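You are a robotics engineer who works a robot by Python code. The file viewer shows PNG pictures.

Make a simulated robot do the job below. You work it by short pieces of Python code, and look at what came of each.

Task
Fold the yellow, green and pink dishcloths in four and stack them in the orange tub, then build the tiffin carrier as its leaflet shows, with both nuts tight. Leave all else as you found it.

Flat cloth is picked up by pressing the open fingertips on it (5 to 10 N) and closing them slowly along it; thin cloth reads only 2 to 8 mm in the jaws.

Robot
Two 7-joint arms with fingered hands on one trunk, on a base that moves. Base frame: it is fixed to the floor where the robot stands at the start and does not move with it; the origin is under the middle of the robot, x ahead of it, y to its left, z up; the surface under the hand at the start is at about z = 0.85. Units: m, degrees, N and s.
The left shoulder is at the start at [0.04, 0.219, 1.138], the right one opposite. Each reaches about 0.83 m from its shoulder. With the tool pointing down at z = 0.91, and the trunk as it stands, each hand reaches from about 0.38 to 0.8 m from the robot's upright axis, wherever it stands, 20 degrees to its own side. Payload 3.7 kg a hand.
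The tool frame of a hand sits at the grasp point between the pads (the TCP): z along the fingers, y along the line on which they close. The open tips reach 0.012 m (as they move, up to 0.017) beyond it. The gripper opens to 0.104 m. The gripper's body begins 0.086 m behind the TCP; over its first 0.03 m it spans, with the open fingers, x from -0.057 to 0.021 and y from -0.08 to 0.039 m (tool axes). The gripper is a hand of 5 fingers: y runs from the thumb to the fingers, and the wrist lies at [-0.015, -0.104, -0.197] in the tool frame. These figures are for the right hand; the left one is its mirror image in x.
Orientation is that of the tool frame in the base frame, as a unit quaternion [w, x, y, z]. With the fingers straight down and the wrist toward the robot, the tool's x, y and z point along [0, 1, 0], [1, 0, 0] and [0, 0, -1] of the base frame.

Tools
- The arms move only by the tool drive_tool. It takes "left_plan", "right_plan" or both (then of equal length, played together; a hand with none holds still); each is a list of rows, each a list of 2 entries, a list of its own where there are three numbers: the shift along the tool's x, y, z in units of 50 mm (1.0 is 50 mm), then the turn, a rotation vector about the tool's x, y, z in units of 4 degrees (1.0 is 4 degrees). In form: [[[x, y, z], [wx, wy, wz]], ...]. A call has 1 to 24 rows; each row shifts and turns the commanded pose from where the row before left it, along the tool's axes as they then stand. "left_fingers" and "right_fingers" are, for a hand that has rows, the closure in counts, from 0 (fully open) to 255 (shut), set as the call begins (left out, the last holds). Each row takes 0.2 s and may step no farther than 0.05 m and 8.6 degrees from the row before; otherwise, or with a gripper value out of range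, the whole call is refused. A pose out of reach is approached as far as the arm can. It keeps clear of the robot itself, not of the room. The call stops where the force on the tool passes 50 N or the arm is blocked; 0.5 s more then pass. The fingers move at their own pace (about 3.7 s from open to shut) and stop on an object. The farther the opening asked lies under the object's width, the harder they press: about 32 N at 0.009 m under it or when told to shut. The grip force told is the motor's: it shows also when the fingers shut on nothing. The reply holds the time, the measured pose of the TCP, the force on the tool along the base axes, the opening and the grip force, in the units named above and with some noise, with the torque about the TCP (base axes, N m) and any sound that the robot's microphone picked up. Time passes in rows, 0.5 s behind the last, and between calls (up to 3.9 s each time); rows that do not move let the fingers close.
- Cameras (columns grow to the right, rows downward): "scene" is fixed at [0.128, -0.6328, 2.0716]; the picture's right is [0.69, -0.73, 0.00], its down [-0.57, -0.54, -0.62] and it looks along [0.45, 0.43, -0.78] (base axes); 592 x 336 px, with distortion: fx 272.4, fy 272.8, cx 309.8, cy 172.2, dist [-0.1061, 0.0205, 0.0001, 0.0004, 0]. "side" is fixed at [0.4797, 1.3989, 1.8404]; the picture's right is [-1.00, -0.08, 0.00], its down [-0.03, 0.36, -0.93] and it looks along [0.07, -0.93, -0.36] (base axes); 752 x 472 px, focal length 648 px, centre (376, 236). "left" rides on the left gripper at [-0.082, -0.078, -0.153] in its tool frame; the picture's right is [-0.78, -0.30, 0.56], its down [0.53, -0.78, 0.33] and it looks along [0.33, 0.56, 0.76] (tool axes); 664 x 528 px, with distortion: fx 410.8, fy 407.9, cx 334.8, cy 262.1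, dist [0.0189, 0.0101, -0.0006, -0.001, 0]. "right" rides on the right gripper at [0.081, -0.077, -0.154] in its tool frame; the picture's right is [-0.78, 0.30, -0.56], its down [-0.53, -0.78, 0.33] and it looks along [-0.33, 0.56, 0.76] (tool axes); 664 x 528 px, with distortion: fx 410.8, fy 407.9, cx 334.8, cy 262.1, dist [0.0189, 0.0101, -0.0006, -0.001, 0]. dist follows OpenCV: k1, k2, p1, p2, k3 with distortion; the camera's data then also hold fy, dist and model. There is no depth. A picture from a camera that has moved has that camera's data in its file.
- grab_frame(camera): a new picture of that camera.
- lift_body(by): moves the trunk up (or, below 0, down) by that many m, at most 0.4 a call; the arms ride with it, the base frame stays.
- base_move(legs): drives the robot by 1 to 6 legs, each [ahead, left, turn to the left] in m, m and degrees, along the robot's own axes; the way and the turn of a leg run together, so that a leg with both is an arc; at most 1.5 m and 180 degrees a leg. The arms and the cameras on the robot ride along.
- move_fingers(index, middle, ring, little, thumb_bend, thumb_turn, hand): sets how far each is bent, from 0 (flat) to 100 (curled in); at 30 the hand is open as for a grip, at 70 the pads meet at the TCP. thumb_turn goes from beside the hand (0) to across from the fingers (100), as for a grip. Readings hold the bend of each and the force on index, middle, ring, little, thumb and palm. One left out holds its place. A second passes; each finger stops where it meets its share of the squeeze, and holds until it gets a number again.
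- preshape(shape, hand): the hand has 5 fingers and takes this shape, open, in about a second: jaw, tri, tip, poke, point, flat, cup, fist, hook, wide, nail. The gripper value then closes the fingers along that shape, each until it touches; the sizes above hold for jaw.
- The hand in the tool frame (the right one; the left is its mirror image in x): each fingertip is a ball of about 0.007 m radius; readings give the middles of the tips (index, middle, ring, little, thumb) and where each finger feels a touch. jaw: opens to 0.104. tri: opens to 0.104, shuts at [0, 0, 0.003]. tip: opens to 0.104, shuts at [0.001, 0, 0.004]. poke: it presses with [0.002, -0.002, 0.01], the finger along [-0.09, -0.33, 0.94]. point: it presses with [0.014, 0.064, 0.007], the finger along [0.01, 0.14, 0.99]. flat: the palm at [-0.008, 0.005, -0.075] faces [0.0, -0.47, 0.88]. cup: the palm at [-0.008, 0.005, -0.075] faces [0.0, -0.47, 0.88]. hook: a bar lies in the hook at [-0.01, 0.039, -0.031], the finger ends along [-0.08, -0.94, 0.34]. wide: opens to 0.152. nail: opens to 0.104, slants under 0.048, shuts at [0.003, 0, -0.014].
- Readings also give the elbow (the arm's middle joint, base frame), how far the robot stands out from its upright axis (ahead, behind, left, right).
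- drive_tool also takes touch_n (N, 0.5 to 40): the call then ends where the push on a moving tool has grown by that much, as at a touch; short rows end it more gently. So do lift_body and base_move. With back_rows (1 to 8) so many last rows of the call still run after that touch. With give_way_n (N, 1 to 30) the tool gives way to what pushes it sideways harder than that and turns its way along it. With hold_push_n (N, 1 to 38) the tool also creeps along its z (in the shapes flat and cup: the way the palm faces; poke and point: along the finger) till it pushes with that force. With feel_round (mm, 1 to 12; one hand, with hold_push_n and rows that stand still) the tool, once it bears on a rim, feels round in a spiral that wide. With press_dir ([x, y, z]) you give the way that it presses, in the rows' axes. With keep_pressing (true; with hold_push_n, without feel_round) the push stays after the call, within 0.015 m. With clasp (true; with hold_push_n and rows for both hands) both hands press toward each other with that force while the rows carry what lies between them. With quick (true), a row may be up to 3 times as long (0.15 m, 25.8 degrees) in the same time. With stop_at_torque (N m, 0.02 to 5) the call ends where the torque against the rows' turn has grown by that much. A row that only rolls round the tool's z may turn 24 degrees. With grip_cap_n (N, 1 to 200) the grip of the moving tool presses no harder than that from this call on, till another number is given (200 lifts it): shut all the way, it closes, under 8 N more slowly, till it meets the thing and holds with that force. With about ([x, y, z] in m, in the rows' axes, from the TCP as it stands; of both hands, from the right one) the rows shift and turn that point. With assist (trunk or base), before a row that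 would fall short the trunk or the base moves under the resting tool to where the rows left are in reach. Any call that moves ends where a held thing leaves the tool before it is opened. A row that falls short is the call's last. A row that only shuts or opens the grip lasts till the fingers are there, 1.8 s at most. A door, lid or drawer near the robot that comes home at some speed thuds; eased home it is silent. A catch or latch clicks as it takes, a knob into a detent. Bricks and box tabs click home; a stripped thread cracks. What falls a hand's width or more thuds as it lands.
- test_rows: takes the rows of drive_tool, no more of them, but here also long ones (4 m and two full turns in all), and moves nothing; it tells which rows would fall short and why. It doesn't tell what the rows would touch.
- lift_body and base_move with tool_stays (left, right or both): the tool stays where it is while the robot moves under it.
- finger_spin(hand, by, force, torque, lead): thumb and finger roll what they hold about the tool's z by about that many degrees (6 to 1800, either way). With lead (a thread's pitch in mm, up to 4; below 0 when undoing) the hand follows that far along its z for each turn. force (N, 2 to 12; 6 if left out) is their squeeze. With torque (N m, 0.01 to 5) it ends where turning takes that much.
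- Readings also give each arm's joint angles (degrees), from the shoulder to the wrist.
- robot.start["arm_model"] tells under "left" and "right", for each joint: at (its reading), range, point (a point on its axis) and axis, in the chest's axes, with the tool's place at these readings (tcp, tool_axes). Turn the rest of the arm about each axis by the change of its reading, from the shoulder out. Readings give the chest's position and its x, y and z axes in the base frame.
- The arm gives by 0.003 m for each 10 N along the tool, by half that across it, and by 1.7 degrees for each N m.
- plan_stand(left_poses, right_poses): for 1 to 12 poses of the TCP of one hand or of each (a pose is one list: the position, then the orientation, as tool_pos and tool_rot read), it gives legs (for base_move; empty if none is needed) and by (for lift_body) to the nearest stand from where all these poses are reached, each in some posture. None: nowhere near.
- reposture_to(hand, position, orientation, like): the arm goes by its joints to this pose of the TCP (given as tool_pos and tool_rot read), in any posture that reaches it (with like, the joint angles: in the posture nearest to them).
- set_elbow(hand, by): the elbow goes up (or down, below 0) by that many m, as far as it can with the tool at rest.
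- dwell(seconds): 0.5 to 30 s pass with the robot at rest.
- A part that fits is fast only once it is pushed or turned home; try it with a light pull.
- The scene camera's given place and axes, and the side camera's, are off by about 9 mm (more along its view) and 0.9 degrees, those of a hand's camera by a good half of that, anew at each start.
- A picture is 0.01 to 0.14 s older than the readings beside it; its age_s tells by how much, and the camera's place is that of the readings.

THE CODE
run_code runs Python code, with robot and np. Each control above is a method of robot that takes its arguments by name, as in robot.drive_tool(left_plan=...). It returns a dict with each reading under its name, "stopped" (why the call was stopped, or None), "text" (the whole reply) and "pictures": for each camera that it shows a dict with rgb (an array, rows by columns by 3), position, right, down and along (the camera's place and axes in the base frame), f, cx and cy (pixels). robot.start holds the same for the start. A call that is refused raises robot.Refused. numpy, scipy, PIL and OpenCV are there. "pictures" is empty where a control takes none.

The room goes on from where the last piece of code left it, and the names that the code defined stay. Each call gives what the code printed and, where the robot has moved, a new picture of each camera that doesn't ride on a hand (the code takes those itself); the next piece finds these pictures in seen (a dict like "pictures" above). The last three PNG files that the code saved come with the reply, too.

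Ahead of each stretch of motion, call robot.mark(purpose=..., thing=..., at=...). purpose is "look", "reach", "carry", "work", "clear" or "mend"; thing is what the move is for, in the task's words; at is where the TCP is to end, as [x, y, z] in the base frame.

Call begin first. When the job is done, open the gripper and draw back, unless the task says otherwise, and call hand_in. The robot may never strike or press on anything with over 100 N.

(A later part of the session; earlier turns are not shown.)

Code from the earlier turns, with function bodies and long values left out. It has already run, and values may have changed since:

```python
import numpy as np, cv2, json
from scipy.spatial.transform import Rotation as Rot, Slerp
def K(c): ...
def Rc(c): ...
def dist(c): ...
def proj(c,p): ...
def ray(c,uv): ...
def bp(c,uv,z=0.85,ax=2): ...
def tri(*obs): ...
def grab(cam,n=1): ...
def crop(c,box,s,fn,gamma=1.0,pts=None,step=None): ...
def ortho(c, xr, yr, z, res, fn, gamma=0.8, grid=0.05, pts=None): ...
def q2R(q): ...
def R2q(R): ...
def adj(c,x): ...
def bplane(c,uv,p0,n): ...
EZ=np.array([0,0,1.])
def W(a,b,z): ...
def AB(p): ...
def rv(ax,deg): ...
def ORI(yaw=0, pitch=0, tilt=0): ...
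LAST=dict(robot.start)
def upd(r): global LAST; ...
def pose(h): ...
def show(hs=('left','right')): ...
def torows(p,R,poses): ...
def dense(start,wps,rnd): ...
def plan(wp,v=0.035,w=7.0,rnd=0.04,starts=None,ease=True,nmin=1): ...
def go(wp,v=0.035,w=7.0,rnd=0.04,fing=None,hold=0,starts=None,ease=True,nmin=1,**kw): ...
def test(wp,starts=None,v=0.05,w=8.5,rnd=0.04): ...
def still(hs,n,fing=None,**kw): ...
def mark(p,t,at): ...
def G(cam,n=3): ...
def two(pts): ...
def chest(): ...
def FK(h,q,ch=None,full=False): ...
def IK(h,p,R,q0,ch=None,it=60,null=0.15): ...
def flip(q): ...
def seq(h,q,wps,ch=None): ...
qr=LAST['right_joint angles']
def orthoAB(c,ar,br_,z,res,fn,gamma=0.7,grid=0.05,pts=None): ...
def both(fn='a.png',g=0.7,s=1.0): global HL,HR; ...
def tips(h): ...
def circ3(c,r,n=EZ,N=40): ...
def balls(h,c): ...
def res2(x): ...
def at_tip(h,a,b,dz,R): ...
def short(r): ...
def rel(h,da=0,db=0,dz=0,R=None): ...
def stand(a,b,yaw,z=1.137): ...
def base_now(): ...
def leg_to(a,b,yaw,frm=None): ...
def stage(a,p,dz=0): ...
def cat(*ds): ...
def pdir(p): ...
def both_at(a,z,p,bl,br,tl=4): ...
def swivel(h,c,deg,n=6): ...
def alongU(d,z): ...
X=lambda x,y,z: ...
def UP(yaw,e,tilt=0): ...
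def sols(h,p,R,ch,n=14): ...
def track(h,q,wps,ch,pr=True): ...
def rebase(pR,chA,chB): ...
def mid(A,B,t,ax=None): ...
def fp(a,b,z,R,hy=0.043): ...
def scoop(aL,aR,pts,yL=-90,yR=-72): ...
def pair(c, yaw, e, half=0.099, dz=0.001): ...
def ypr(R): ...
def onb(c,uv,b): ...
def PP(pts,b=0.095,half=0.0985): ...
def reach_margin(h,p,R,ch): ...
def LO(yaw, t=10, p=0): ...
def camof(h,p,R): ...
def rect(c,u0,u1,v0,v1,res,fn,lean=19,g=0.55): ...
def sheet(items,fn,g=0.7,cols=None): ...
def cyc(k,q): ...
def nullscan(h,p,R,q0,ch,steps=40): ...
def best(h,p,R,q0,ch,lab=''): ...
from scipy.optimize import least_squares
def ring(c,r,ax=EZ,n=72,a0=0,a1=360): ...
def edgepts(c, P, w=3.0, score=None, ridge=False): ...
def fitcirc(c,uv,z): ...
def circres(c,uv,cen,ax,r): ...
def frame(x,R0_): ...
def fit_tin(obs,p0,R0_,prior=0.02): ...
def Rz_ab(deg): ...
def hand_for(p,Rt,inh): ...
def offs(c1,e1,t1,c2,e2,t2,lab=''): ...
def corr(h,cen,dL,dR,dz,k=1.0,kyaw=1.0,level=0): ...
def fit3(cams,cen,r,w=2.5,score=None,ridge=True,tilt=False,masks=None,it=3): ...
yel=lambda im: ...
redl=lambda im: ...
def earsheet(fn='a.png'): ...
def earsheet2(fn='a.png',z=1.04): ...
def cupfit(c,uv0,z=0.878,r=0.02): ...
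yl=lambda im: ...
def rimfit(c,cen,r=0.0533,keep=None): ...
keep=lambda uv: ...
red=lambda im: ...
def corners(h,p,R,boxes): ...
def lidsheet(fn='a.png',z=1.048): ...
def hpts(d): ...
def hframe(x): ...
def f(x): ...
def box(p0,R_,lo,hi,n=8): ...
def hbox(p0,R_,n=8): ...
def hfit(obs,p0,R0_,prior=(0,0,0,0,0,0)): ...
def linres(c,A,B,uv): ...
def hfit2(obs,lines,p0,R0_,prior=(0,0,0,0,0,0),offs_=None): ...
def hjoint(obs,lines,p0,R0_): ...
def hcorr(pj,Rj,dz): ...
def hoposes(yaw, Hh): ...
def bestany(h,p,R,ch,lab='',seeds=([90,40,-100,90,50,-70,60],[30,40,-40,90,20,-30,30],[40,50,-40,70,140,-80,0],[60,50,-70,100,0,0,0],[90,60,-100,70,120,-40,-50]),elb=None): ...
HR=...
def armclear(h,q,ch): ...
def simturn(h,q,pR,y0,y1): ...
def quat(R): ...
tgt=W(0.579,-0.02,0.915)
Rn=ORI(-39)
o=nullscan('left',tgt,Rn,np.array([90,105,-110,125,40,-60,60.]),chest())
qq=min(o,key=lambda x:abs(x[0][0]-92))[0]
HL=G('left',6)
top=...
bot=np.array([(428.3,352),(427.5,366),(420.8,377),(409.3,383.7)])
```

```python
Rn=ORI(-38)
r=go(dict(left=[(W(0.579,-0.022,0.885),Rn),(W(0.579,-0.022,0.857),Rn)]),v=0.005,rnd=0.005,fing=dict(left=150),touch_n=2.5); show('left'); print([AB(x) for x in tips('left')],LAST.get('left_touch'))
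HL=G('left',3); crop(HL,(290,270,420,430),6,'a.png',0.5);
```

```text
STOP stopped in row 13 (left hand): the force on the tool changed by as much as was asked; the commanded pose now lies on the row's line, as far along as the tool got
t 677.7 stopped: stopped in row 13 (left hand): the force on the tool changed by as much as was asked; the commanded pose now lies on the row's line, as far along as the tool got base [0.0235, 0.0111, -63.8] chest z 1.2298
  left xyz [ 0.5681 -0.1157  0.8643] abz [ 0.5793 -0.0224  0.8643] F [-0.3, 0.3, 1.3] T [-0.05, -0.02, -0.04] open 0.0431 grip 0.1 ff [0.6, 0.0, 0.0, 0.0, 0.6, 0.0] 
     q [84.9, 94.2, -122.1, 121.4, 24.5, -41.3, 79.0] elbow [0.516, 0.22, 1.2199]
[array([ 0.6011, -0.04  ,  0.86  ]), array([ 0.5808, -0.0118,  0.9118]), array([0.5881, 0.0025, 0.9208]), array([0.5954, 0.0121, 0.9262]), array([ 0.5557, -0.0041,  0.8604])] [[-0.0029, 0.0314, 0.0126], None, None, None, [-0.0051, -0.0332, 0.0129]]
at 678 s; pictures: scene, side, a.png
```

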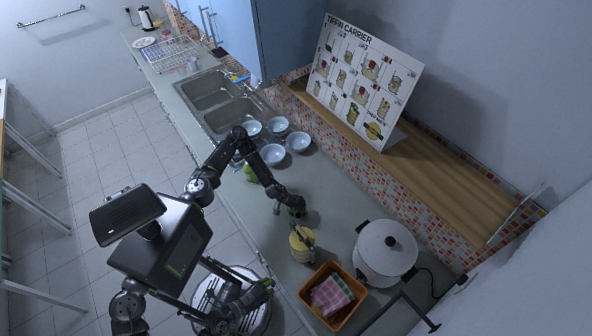

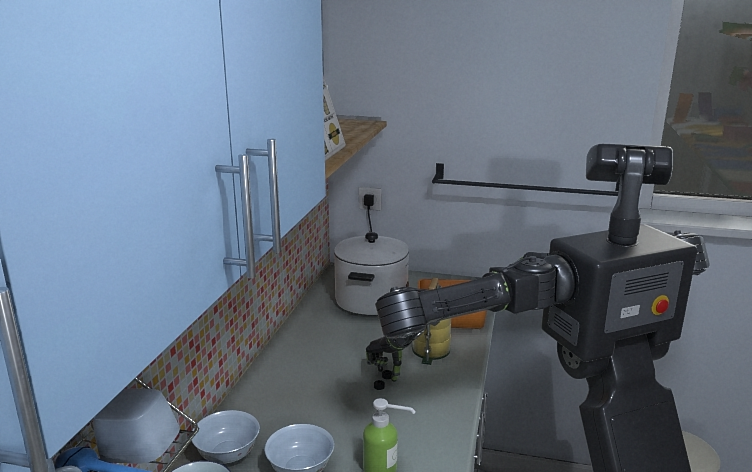

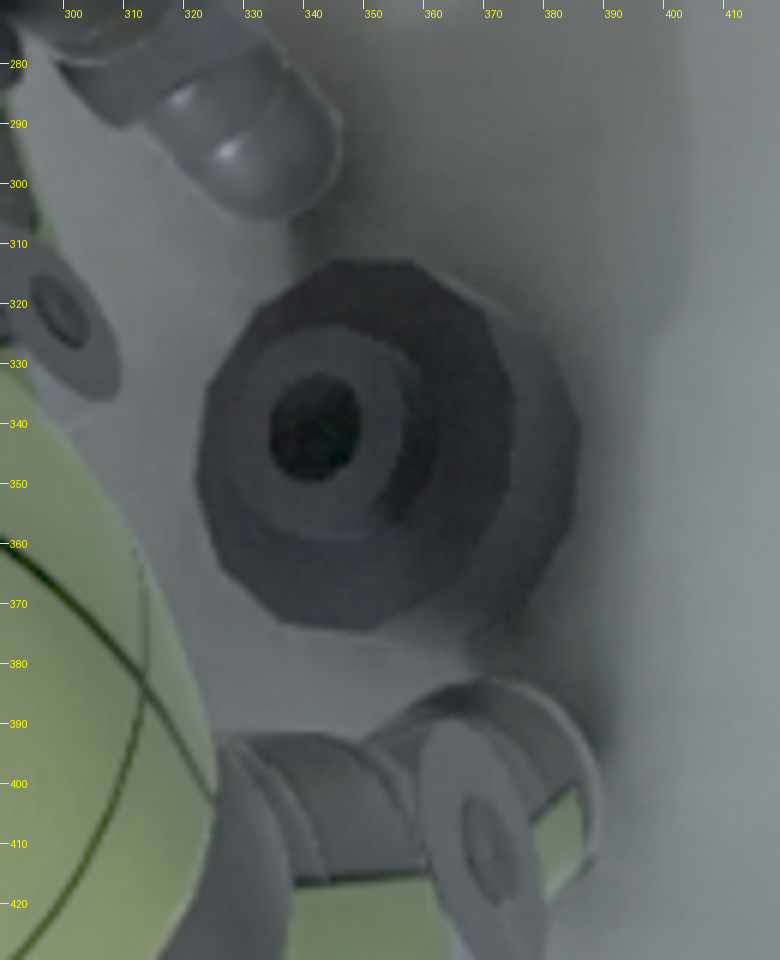

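```python
p,R=pose('left')
top=np.array([(322,349),(323.7,334),(332,320.5),(345,312.7),(358,313),(370,321),(375.5,335),(374,351),(364.5,367),(350,375),(336,373.5),(326,364)])
for z in (0.861,0.8626):
    c_,rr,sd=fitcirc(HL,top,z); print(np.round(R.T@(c_-p),4),rr)
c_,rr,sd=fitcirc(HL,top,0.8622); off=R.T@(c_-p)
if abs(off[0])<0.0018:
    r=still('left',7,dict(left=255),grip_cap_n=10); show('left'); print(LAST['left_fingertips'],LAST['left_touch'])
    HL=G('left',3); crop(HL,(290,270,420,430),6,'a.png',0.5);
```

```text
[ 0.0006 -0.0003  0.0033] 0.014899802600360938
[-0.0002 -0.0011  0.0017] 0.014752212215472784
t 680.4 stopped: None base [0.0235, 0.0111, -63.8] chest z 1.2298
  left xyz [ 0.5681 -0.1156  0.8647] abz [ 0.5793 -0.0223  0.8647] F [0.1, -0.3, 2.5] T [-0.01, -0.03, -0.04] open 0.023 grip 10.4 ff [11.1, 0.0, 0.1, 0.0, 10.4, 0.0] 
     q [84.9, 94.2, -122.1, 121.4, 24.6, -41.3, 78.9] elbow [0.516, 0.22, 1.2199]
[[0.0002, 0.0201, 0.0038], [0.0085, -0.0019, -0.059], [0.0254, -0.005, -0.0644], [0.0372, -0.006, -0.0701], [-0.0002, -0.0196, 0.0031]] [[-0.0005, 0.0162, 0.0048], None, None, None, [-0.0003, -0.015, 0.0039]]
at 680 s; pictures: scene, side, a.png
```

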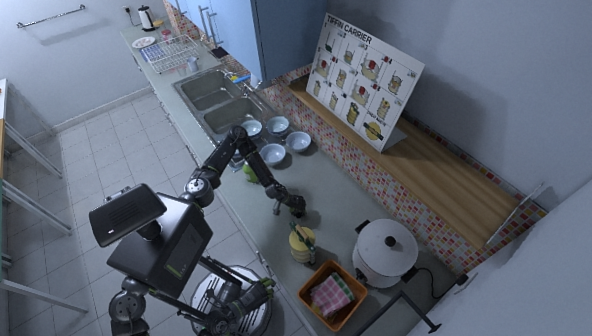

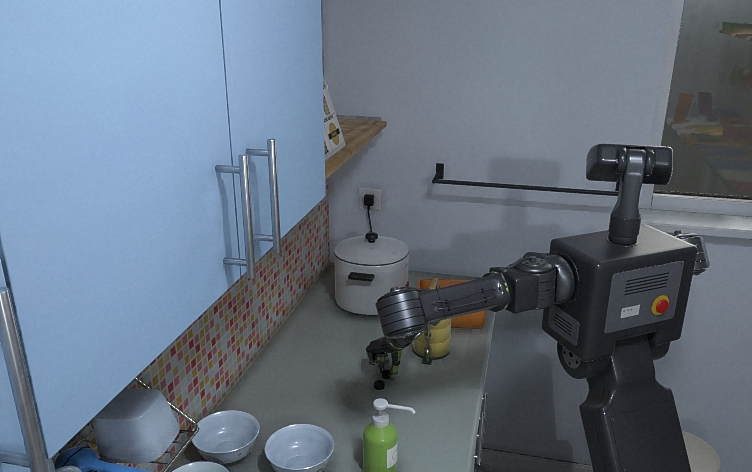

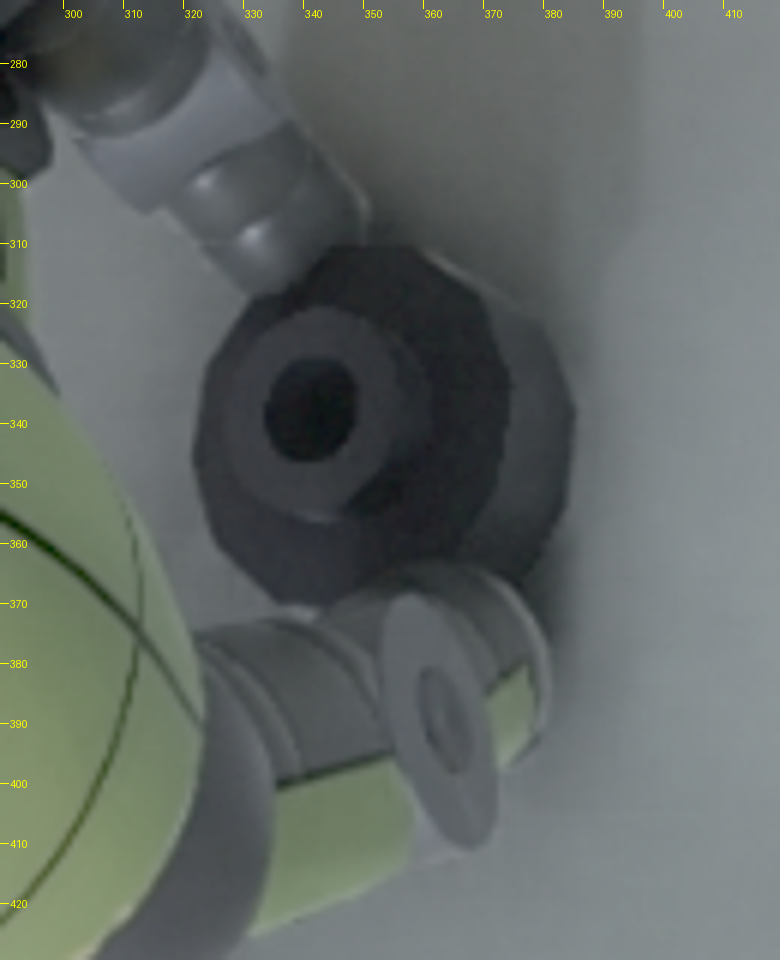

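```python
YD=45; Hh=W(0.395,-0.09,1.13)
PL,PR,d=hoposes(YD,Hh)
chO=stand(0.0214,0.0148,-54.5,1.229); chN=stand(0.0214,0.0148,-19,1.229)
pre=rebase((PR[0]-d*0.06,PR[1]),chN,chO); print(AB(pre[0]),ypr(pre[1]))
p,R=pose('left')
wp=dict(left=[(p+EZ*0.03,R),(W(0.57,-0.015,0.95),R)],right=[pre])
qr=track('right',LAST['right_joint angles'],[pre],chest()); t=test(wp)
track('right',qr,[PR,(PR[0]-d*0.03,PR[1]),(W(0.45,-0.22,1.13),ORI(45,30)),(W(0.483,-0.258,1.07),ORI(45,0)),(W(0.483,-0.258,1.035),ORI(45,0)),(W(0.483,-0.258,1.035),ORI(-30,0))],chN);
```

```text
[ 0.2026 -0.2979  1.13  ] (array([0., 0., 1.]), array([ 0.99,  0.17, -0.  ]))
  right [ 0.2  -0.3   1.13] [  2.  38. -29. 124.   1.  30.  43.] err 0.000 step 11 elb [-0.27 -0.28  0.98] wr [ 0.01 -0.35  1.03]
Traceback (most recent call last):
  File "code246", line 7, in <module>
    qr=track('right',LAST['right_joint angles'],[pre],chest()); t=test(wp)
                                                                  ~~~~^^^^
  File "code8", line 70, in test
    pl=plan(wp,v*n,w*n,rnd,None,False)
  File "code8", line 45, in plan
    cost=np.maximum(cost,np.maximum(np.linalg.norm(np.diff(ps,axis=0),axis=1)/v,dr/w))
ValueError: operands could not be broadcast together with shapes (120,) (60,)
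at 680 s; pictures: none, as the robot has not moved
```

```python
def mid(A,B,s):
    return (A[0]+(B[0]-A[0])*s, Slerp([0,1],Rot.from_matrix([A[1],B[1]]))(s).as_matrix())
wp=dict(left=[(p+EZ*0.03,R),(W(0.57,-0.015,0.95),R)],right=[mid(pose('right'),pre,0.35),pre])
t=test(wp)
track('right',qr,[PR,(PR[0]-d*0.03,PR[1]),(W(0.45,-0.22,1.13),ORI(45,30)),(W(0.483,-0.258,1.07),ORI(45,0)),(W(0.483,-0.258,1.035),ORI(45,0)),(W(0.483,-0.258,1.035),ORI(-30,0))],chN);
```

```text
every row is in reach
left fingertips at the last pose, as now bent (base frame): [[0.574, -0.121, 0.946], [0.565, -0.099, 1.009], [0.575, -0.085, 1.014], [0.583, -0.077, 1.019], [0.547, -0.092, 0.946]]
right fingertips at the last pose, as now bent (base frame): [[0.155, -0.318, 1.151], [0.155, -0.335, 1.152], [0.096, -0.352, 1.123], [0.089, -0.364, 1.122], [0.154, -0.327, 1.108]]
  right [ 0.39 -0.09  1.13] [ 11.  29. -37. 118.  -2.  25.  42.] err 0.000 step 5 elb [ 0.01 -0.36  0.96] wr [ 0.26 -0.24  1.03]
  right [ 0.37 -0.11  1.13] [  7.  34. -33. 121.  -1.  28.  43.] err 0.000 step 4 elb [-0.02 -0.38  0.97] wr [ 0.24 -0.26  1.03]
  right [ 0.45 -0.22  1.13] [ 125.   52. -131.  111.   -4.   14.  104.] err 0.000 step 24 elb [ 0.08 -0.49  1.34] wr [ 0.33 -0.36  1.25]
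  right [ 0.48 -0.26  1.07] [ 129.   27. -145.   91.  -17.   31.  128.] err 0.005 step 8 elb [ 0.16 -0.4   1.4 ] wr [ 0.42 -0.34  1.27]
  right [ 0.48 -0.26  1.03] [ 124.   27. -145.   91.  -19.   28.  127.] err 0.000 step 4 elb [ 0.18 -0.41  1.38] wr [ 0.42 -0.34  1.23]
  right [ 0.48 -0.26  1.03] [ 155.  -20. -145.  119.   44.    0.  164.] err 0.317 step 17 elb [ 0.16 -0.13  1.49] wr [ 0.31 -0.08  1.24]
at 680 s; pictures: scene, side
```

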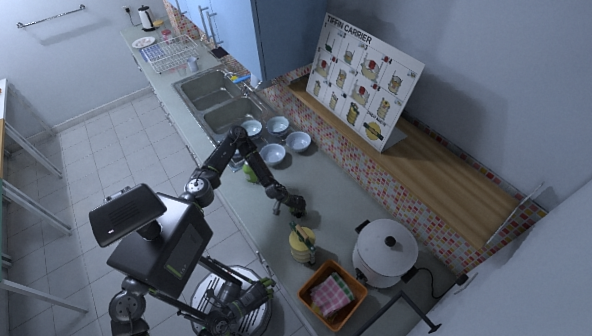

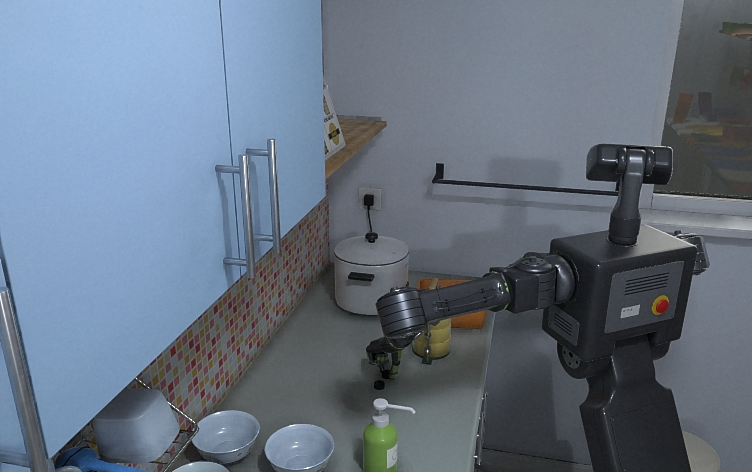

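```python
qa=track('right',qr,[PR,(PR[0]-d*0.02,PR[1])],chN)
for rod in (W(0.483,-0.258,1.085),W(0.482,-0.119,1.085)):
    qb=bestany('right',rod,ORI(45),chN,'rod',seeds=([95,45,-95,95,100,-50,-10],))
    print(np.round([AB(FK('right',qa+(qb-qa)*s,chN)[0]) for s in np.linspace(0,1,7)],3))
print('shaped')
track('right',qa,[(W(0.37,-0.15,1.10),ORI(25,50)),(W(0.43,-0.22,1.10),ORI(25,20)),(W(0.483,-0.258,1.07),ORI(45,0)),(W(0.483,-0.258,1.035),ORI(45,0)),(W(0.483,-0.258,1.035),ORI(-30,0))],chN);
```

```text
right [ 0.39 -0.09  1.13] [ 11.  29. -37. 118.  -2.  25.  42.] err 0.000 step 5 elb [ 0.01 -0.36  0.96] wr [ 0.26 -0.24  1.03]
  right [ 0.38 -0.11  1.13] [  9.  32. -35. 121.  -1.  27.  43.] err 0.000 step 3 elb [-0.01 -0.37  0.96] wr [ 0.25 -0.26  1.03]
rod [ 98.  42. -92.  90. 107. -58. -18.] elb [ 0.16 -0.47  1.26] margin 54
[[ 0.379 -0.106  1.13 ]
 [ 0.446 -0.106  1.119]
 [ 0.498 -0.107  1.093]
 [ 0.528 -0.123  1.062]
 [ 0.534 -0.159  1.043]
 [ 0.518 -0.209  1.049]
 [ 0.483 -0.258  1.085]]
rod [104.  27. -99.  97.  98. -49.   6.] elb [ 0.21 -0.41  1.3 ] margin 47
[[ 0.379 -0.106  1.13 ]
 [ 0.434 -0.081  1.142]
 [ 0.474 -0.048  1.135]
 [ 0.496 -0.025  1.113]
 [ 0.503 -0.028  1.087]
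 [ 0.499 -0.062  1.072]
 [ 0.482 -0.119  1.085]]
shaped
  right [ 0.37 -0.15  1.1 ] [ 23.  53. -41. 142.   9. -36.  47.] err 0.047 step 11 elb [-0.01 -0.47  1.05] wr [ 0.19 -0.27  1.14]
  right [ 0.43 -0.22  1.1 ] [ 65.  53. -56. 125.  62. -57.  26.] err 0.012 step 15 elb [ 0.09 -0.5   1.15] wr [ 0.29 -0.3   1.25]
  right [ 0.48 -0.26  1.07] [ 77.  39. -63.  91.  90. -72. -16.] err 0.000 step 12 elb [ 0.17 -0.46  1.18] wr [ 0.42 -0.34  1.27]
  right [ 0.48 -0.26  1.03] [ 73.  39. -65.  91.  88. -69. -17.] err 0.000 step 4 elb [ 0.16 -0.46  1.16] wr [ 0.42 -0.34  1.23]
  right [ 0.48 -0.26  1.03] [ 77.  32. -74. 106.  45. -95.  77.] err 0.000 step 11 elb [ 0.2  -0.44  1.17] wr [ 0.39 -0.22  1.23]
at 680 s; pictures: none, as the robot has not moved
```

```python
mark('carry','first nut',Hh)
r=go(wp,v=0.02,w=7,rnd=0.02,fing=dict(right=60)); show()
upd(robot.preshape(shape='tip',hand='right'))
r=upd(robot.base_move(legs=[[0,0,35.5]],tool_stays='left')); print(r['stopped']); show(); print(AB(np.array(LAST['left_elbow'])),AB(np.r_[LAST['robot x, y, heading'][:2],0]))
both('b.png')
```

```text
t 683.5 stopped: None base [0.0235, 0.0111, -63.8] chest z 1.2299
  left xyz [ 0.5607 -0.1062  0.9491] abz [ 0.5705 -0.0142  0.9491] F [-0.2, 0.3, -0.1] T [-0.01, -0.04, -0.02] open 0.0234 grip 4.8 ff [6.3, 0.0, 0.1, 0.0, 6.5, 0.1] 
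     q [87.6, 104.1, -107.2, 130.7, 44.5, -51.2, 60.0] elbow [0.4879, 0.264, 1.2271]
  right xyz [ 0.1518 -0.3271  1.1304] abz [ 0.2027 -0.2983  1.1304] F [0.1, 0.2, 0.1] T [0.04, 0.04, -0.06] open 0.0796 grip 0.2 ff [0.1, 0.0, 0.0, 0.0, 0.0, 0.0] 
     q [3.1, 39.2, -30.5, 124.6, 3.8, 30.2, 40.2] elbow [-0.3158, -0.236, 0.98]
None
t 690.3 stopped: None base [0.0226, 0.0112, -27.5] chest z 1.2306
  left xyz [ 0.562  -0.0997  0.9492] abz [ 0.5707 -0.0076  0.9492] F [-0.4, 0.0, 0.3] T [0.05, -0.03, -0.01] open 0.0245 grip 7.6 ff [7.5, 0.1, 0.1, 0.1, 7.6, 0.1] 
     q [89.0, 45.9, -104.4, 104.7, 54.8, -49.6, 55.0] elbow [0.4639, 0.2699, 1.2222]
  right xyz [ 0.3262 -0.1856  1.1301] abz [ 0.3519 -0.1304  1.1301] F [-0.1, 0.0, 0.1] T [-0.01, 0.06, -0.06] open 0.0999 grip 0.1 ff [0.0, 0.0, 0.0, 0.1, 0.0, 0.0] 
     q [2.9, 39.2, -30.4, 124.7, 3.8, 30.3, 40.1] elbow [-0.1058, -0.3879, 0.98]
[0.4142 0.3413 1.2222] [0.0205 0.0147 0.    ]
at 690 s; pictures: scene, side, b.png
```

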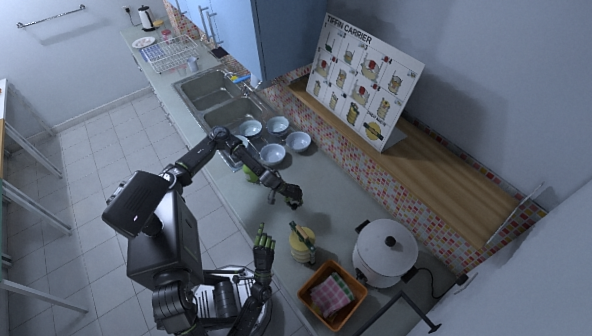

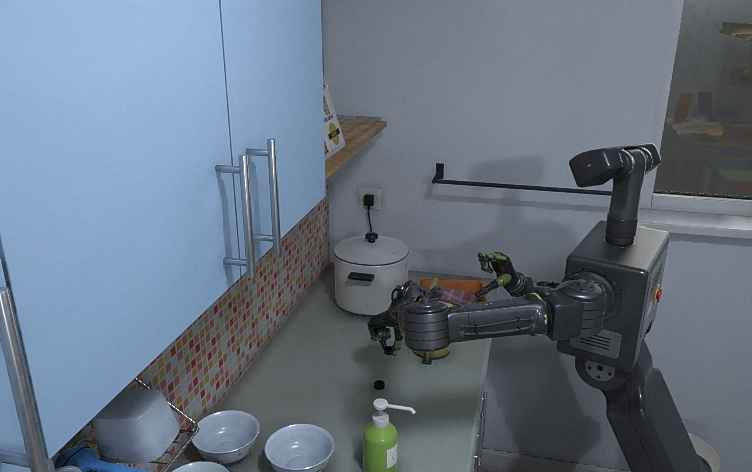

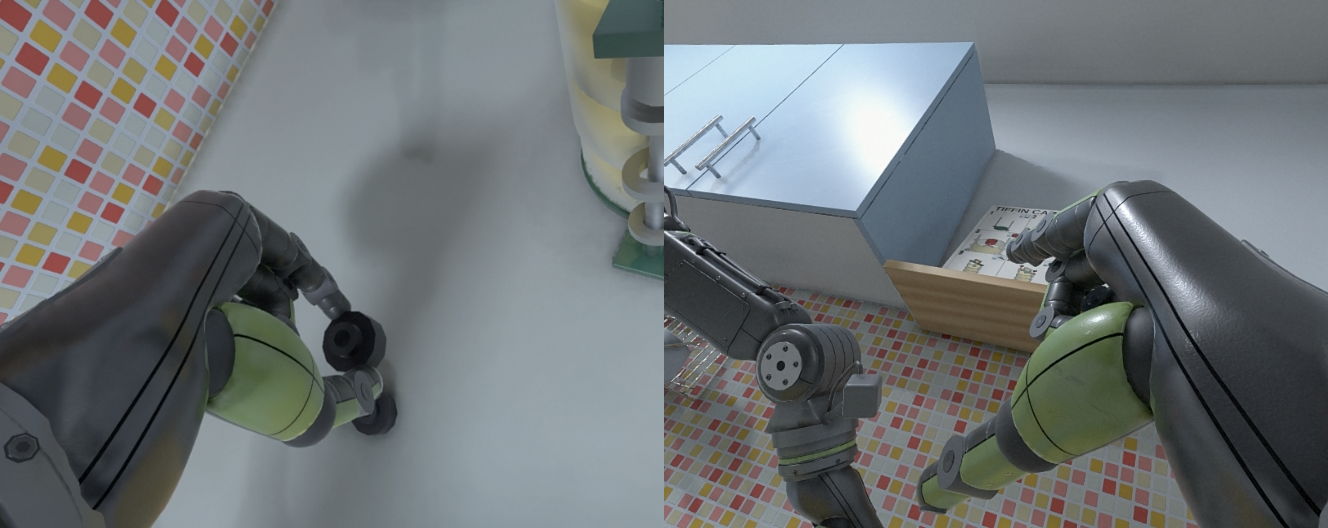

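```python
d=Rz_ab(YD)[:,0]
PL=(Hh+d*0.0075,LO(YD-90,-90)); PR=(Hh-d*0.0035,ORI(YD,90))
pre=(PR[0]-d*0.03,PR[1])
wp=dict(left=[(W(0.53,-0.01,1.05),LO(-42,-35)),(PL[0]+d*0.035,LO(YD-90,-82)),PL],right=[pose('right'),mid(pose('right'),pre,0.5),pre])
q=track('left',LAST['left_joint angles'],wp['left'],chest()); print(armclear('left',q,chest()))
t=test(wp)
if 'every row' in t['text']:
    r=go(wp,v=0.028,w=6.5,rnd=0.03,fing=dict(right=135),hold=1); show(); print(AB(np.array(LAST['left_elbow'])),armclear('left',np.array(LAST['left_joint angles']),chest()))
    both('b.png')
```

```text
left [ 0.53 -0.01  1.05] [ 87.  58. -91. 102. 108. -41.  22.] err 0.000 step 11 elb [0.38 0.4  1.22] wr [0.54 0.15 1.2 ]
  left [ 0.43 -0.06  1.13] [ 58.  59. -67. 111. 150. -33.   7.] err 0.000 step 8 elb [0.35 0.41 1.14] wr [0.49 0.15 1.14]
  left [ 0.4  -0.08  1.13] [ 50.  55. -63. 113. 153. -27.   5.] err 0.000 step 8 elb [0.35 0.4  1.11] wr [0.47 0.13 1.11]
0.1129354373773593
every row is in reach
left fingertips at the last pose, as now bent (base frame): [[0.389, -0.165, 1.13], [0.427, -0.11, 1.122], [0.431, -0.105, 1.105], [0.434, -0.101, 1.093], [0.367, -0.132, 1.13]]
right fingertips at the last pose, as now bent (base frame): [[0.35, -0.17, 1.185], [0.315, -0.206, 1.127], [0.317, -0.224, 1.123], [0.319, -0.238, 1.122], [0.349, -0.17, 1.07]]
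t 694.0 stopped: None base [0.0226, 0.0112, -27.5] chest z 1.2305
  left xyz [ 0.3813 -0.1473  1.13  ] abz [ 0.4001 -0.0837  1.13  ] F [0.5, 0.4, 0.2] T [0.07, -0.07, -0.08] open 0.0236 grip 8.4 ff [8.1, 0.0, 0.0, 0.1, 8.2, 0.1] 
     q [45.9, 53.9, -57.4, 113.8, 146.7, -28.8, 10.1] elbow [0.4041, 0.3371, 1.0987]
  right xyz [ 0.348  -0.1715  1.13  ] abz [ 0.3711 -0.113   1.13  ] F [0.0, -0.1, 0.0] T [-0.01, 0.03, -0.04] open 0.0485 grip 0.0 ff [0.0, 0.0, 0.1, 0.0, 0.0, 0.1] 
     q [6.9, 35.2, -33.7, 122.4, 2.3, 27.4, 39.5] elbow [-0.081, -0.3791, 0.969]
[0.3443 0.398  1.0987] 0.10880885154038258
at 694 s; pictures: scene, side, b.png
```

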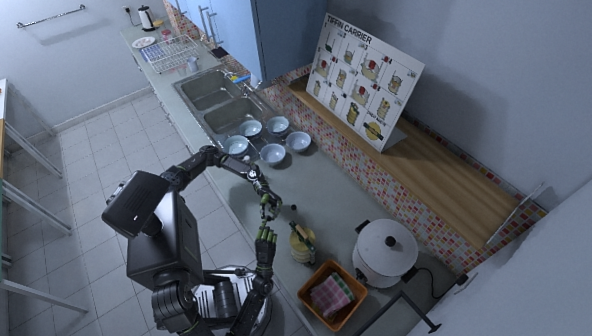

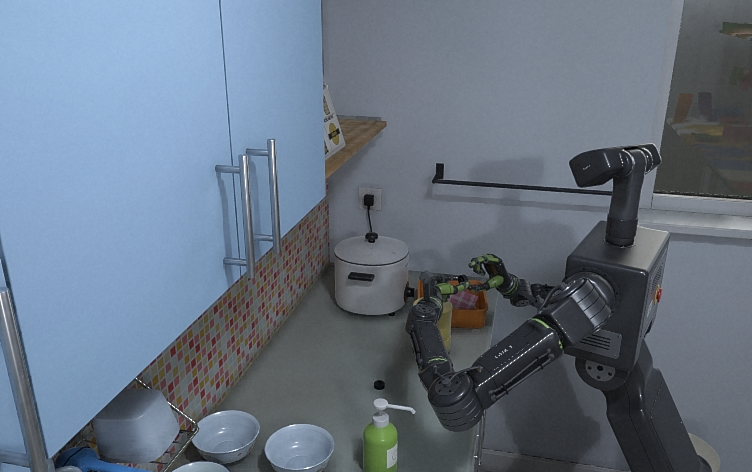

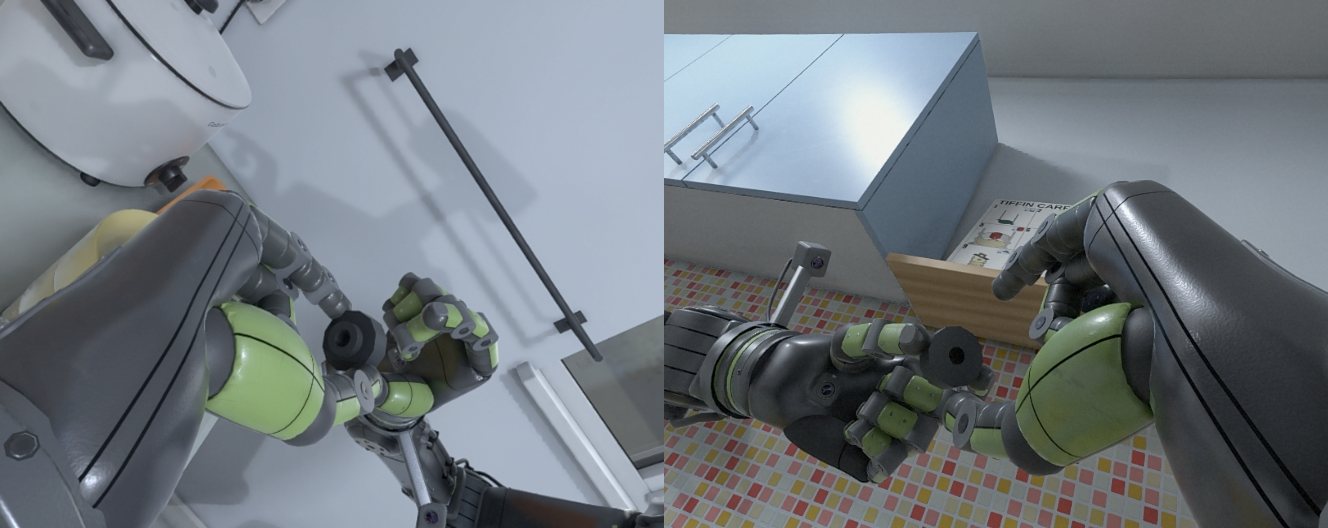

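```python
HL=G('left',6);HR=G('right',6)
sheet([(HR,(291,357),40,10),(HL,(355,341),40,10)],'a.png',g=0.42,cols=2)
crop(HR,(230,230,400,470),4.2,'c.png',0.55,pts=np.r_[tips('right')[[0,4]],tips('left')[[0,4]]])
crop(HL,(310,270,450,430),5.5,'b.png',0.55,pts=np.r_[tips('right')[[0,4]],tips('left')[[0,4]]]);
```

```text
at 694 s; pictures: a.png, c.png, b.png
```

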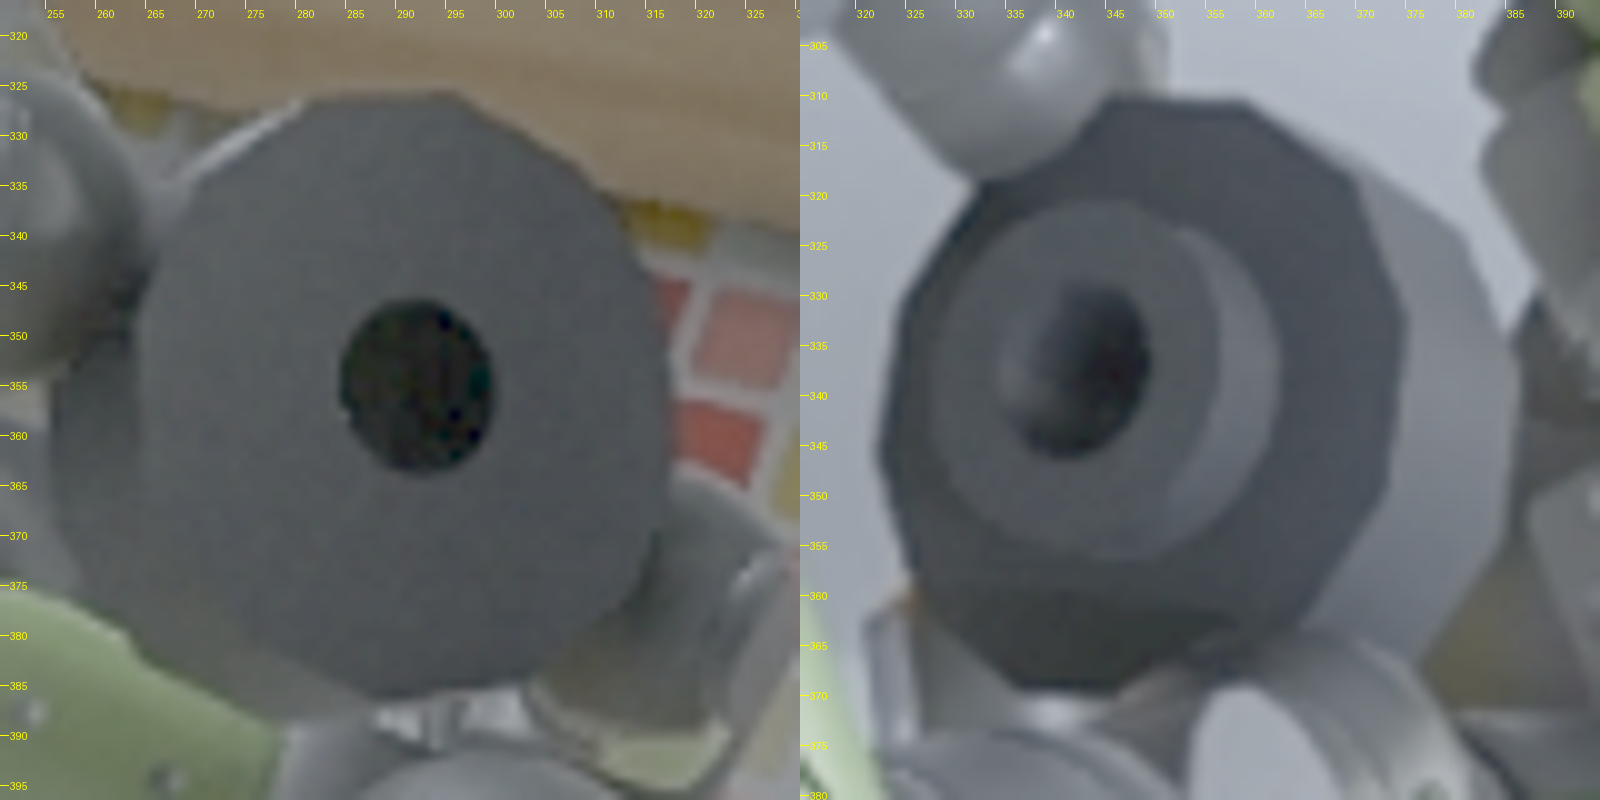

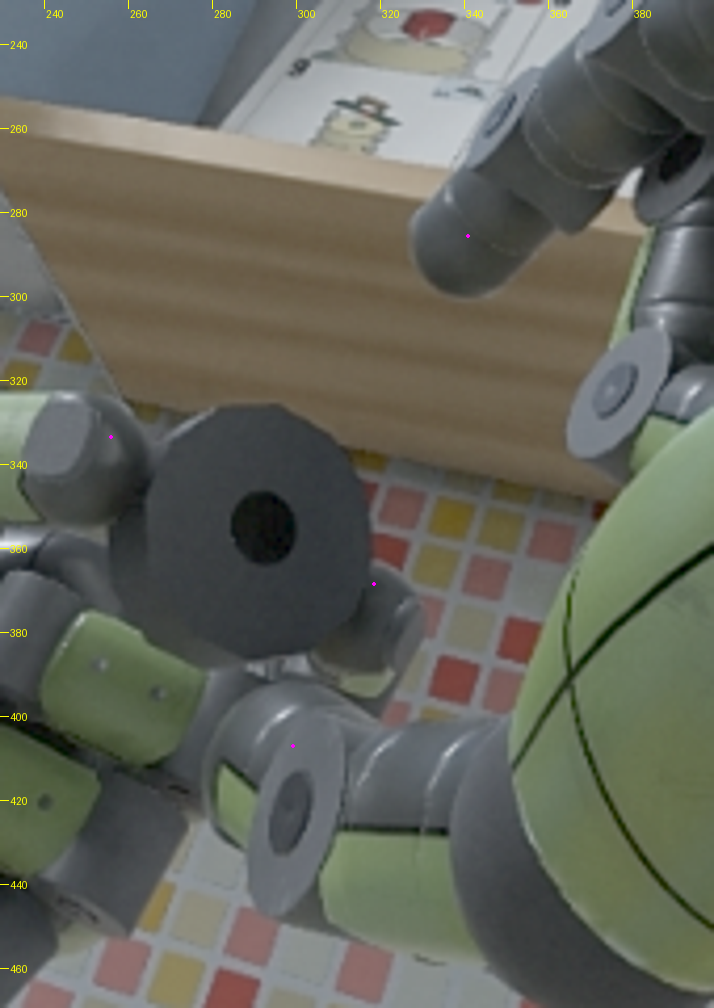

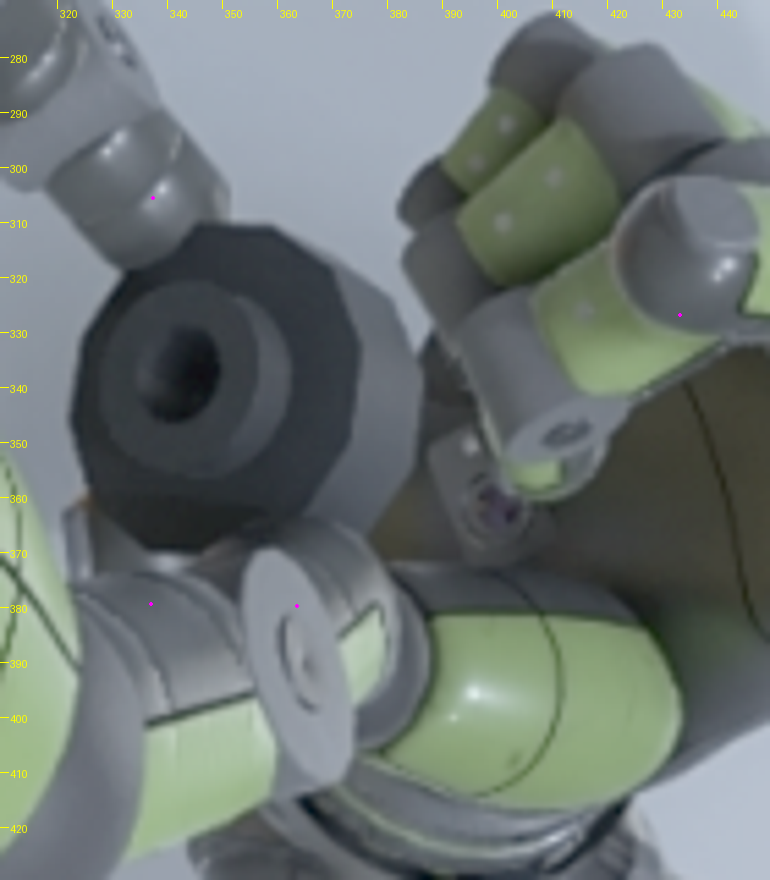

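```python
NR,NT,NC=0.0148,0.011,0.005
def nutpts(c,R_,z): # z from flat face toward collar
    t=np.radians(15+30*np.arange(12)); return c+(np.c_[NR*np.cos(t),NR*np.sin(t),np.full(12,z)])@R_.T
def nutfit(obs,c0,R0_,links=(),offcam=None,tiltprior=0.05):
    # obs: (cam,kind,z,uvs) kind 'v' corners (nearest), 'c' centre
    def f(x):
        c=c0+x[:3]; R_=R0_@Rot.from_rotvec(x[3:6]).as_matrix(); o=[]
        for cam,kind,z,uv in obs:
            dl=x[6:9] if cam is offcam else 0
            if kind=='c': o+=list((proj(cam,c+dl+R_[:,2]*z)[0]-np.array(uv))*2)
            else:
                M=proj(cam,nutpts(c+dl,R_,z))
                for u in np.array(uv): e=M-u; o+=list(e[np.linalg.norm(e,axis=1).argmin()])
        for cam,P,uv in links: o+=list((proj(cam,P+x[6:9])[0]-np.array(uv))*0.4)
        return np.r_[o,x[6:9]/0.005*0.4,x[3:5]/tiltprior*0.4]
    s=least_squares(f,np.zeros(9),loss='soft_l1',x_scale=[.001]*3+[.02]*3+[.001]*3)
    sd=np.sqrt(np.diag(np.linalg.inv(s.jac.T@s.jac)))*0.4
    print('rms %.2f'%np.sqrt(np.mean(s.fun**2)),'sd mm',np.round(sd[:3]*1000,2),'deg',np.round(np.degrees(sd[3:6]),1),'cam off',np.round(AB(s.x[6:9])*1000,1))
    return c0+s.x[:3],R0_@Rot.from_rotvec(s.x[3:6]).as_matrix()
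pr,Rr=pose('right'); pl,Rl_=pose('left')
obs=[(HR,'c',0,(292.2,355.2)),(HR,'v',0,[(281.5,326.5),(295.5,325.6),(308,333),(316,345),(317.8,360),(313.5,375.5),(303,385),(288,386.3),(274.5,380),(264.3,349),(270,335)]),
     (HR,'v',NT,[(255.5,355),(256,369),(264.5,382.5),(278,389.3)]),
     (HL,'c',NT+NC,(341.6,337.7)),(HL,'v',NT,[(345,310.3),(359,310.5),(370,318.5),(375.3,333),(373.3,349),(364.5,363),(336.5,369.5),(326,360.5),(322.2,346),(324.3,331)]),(HL,'v',0,[(380.7,324),(386.5,338),(384.3,354)])]
c0=bplane(HR,(292.2,355.2),Hh-d*0.0055,d)[0] if False else pl+Rl_[:,2]*0.013
c0=HR['position']+ray(HR,(292.2,355.2))[0]*np.linalg.norm(c0-HR['position'])
cN,RN=nutfit(obs,c0,Rr,links=[(HL,tips('right')[0],(434,318))],offcam=HL)
print('flat face in right tool',np.round(Rr.T@(cN-pr),4),'turn deg',np.round(np.degrees(Rot.from_matrix(Rr.T@RN).as_rotvec()),1))
print(LAST['right_fingertips'])
sheet([(HR,(291,357),40,10,np.r_[nutpts(cN,RN,0),nutpts(cN,RN,NT)])],'a.png',g=0.42)
```

```text
rms 0.43 sd mm [0.6  0.16 0.22] deg [0.3 0.4 0.2] cam off [ 3.5 -2.4  4.3]
flat face in right tool [ 0.0026 -0.006   0.0243] turn deg [-0.3 -1.  -0.7]
[[0.0005, 0.0299, 0.0033], [-0.0091, -0.0046, -0.0475], [-0.0253, -0.0069, -0.0549], [-0.0367, -0.0073, -0.0621], [0.0, -0.0323, 0.0031]]
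at 694 s; pictures: _x.png, a.png
```

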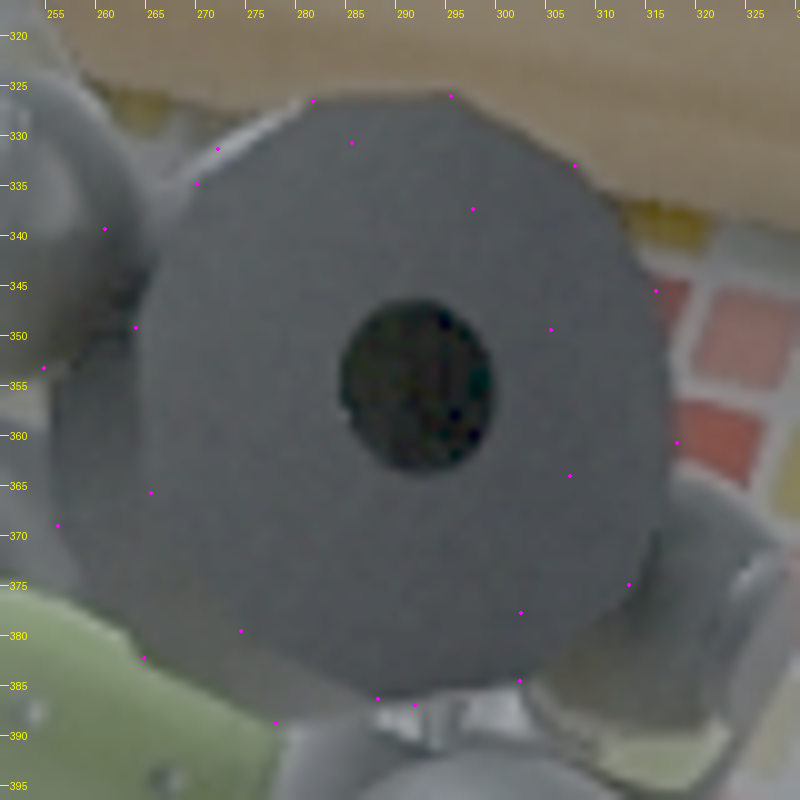

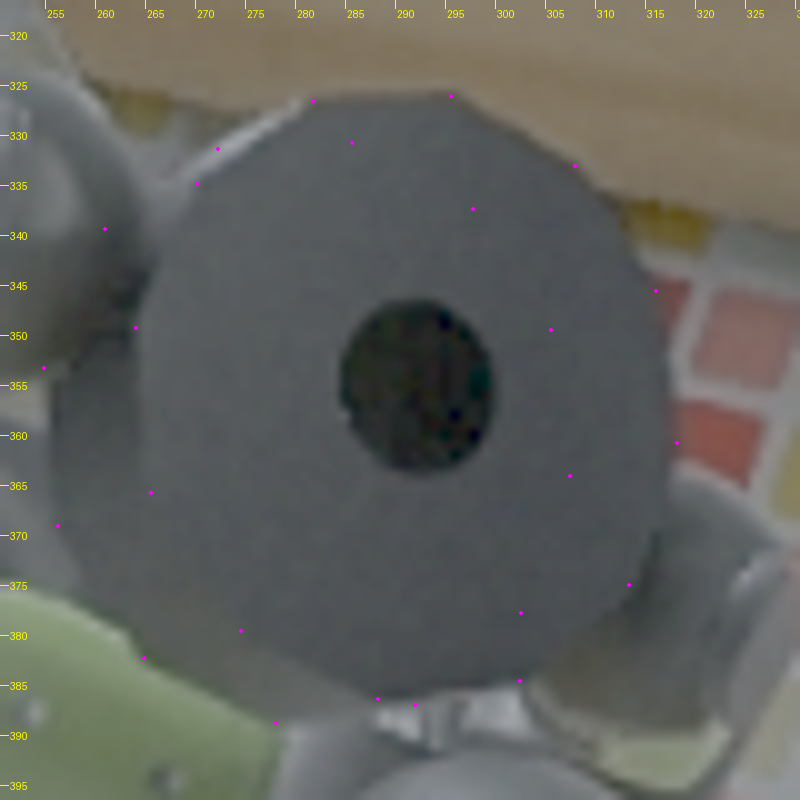

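```python
want=np.array([0,-0.0005,-0.0005])
Rt=RN; pt=cN-Rt@want
mark('reach','first nut',pt)
r=go(dict(right=[(pt-Rt[:,2]*0.017,Rt),(pt,Rt)]),v=0.005,rnd=0.003,hold=1,touch_n=2.5); show()
HL=G('left',5);HR=G('right',5)
sheet([(HR,(320,345),75,5.3,np.r_[nutpts(cN,RN,0),tips('right')[[0,4]]]),(HL,(360,341),75,5.3)],'a.png',g=0.45,cols=2)
```

```text
t 695.8 stopped: None base [0.0226, 0.0112, -27.5] chest z 1.2307
  left xyz [ 0.3805 -0.1466  1.1302] abz [ 0.3992 -0.0832  1.1302] F [0.5, 0.8, 0.5] T [0.11, -0.09, -0.07] open 0.0236 grip 9.0 ff [8.1, 0.0, 0.0, 0.0, 8.2, 0.0] 
     q [45.8, 54.1, -57.4, 114.1, 146.7, -28.6, 10.1] elbow [0.4041, 0.3369, 1.1001]
  right xyz [ 0.3667 -0.1543  1.1247] abz [ 0.3868 -0.093   1.1247] F [-0.1, 0.2, -0.1] T [0.02, 0.03, -0.07] open 0.0485 grip 0.0 ff [0.0, 0.1, 0.1, 0.0, 0.1, 0.1] 
     q [8.7, 30.4, -36.4, 119.8, 0.2, 26.1, 37.0] elbow [-0.061, -0.3629, 0.957]
at 696 s; pictures: scene, side, _x.png, a.png
```

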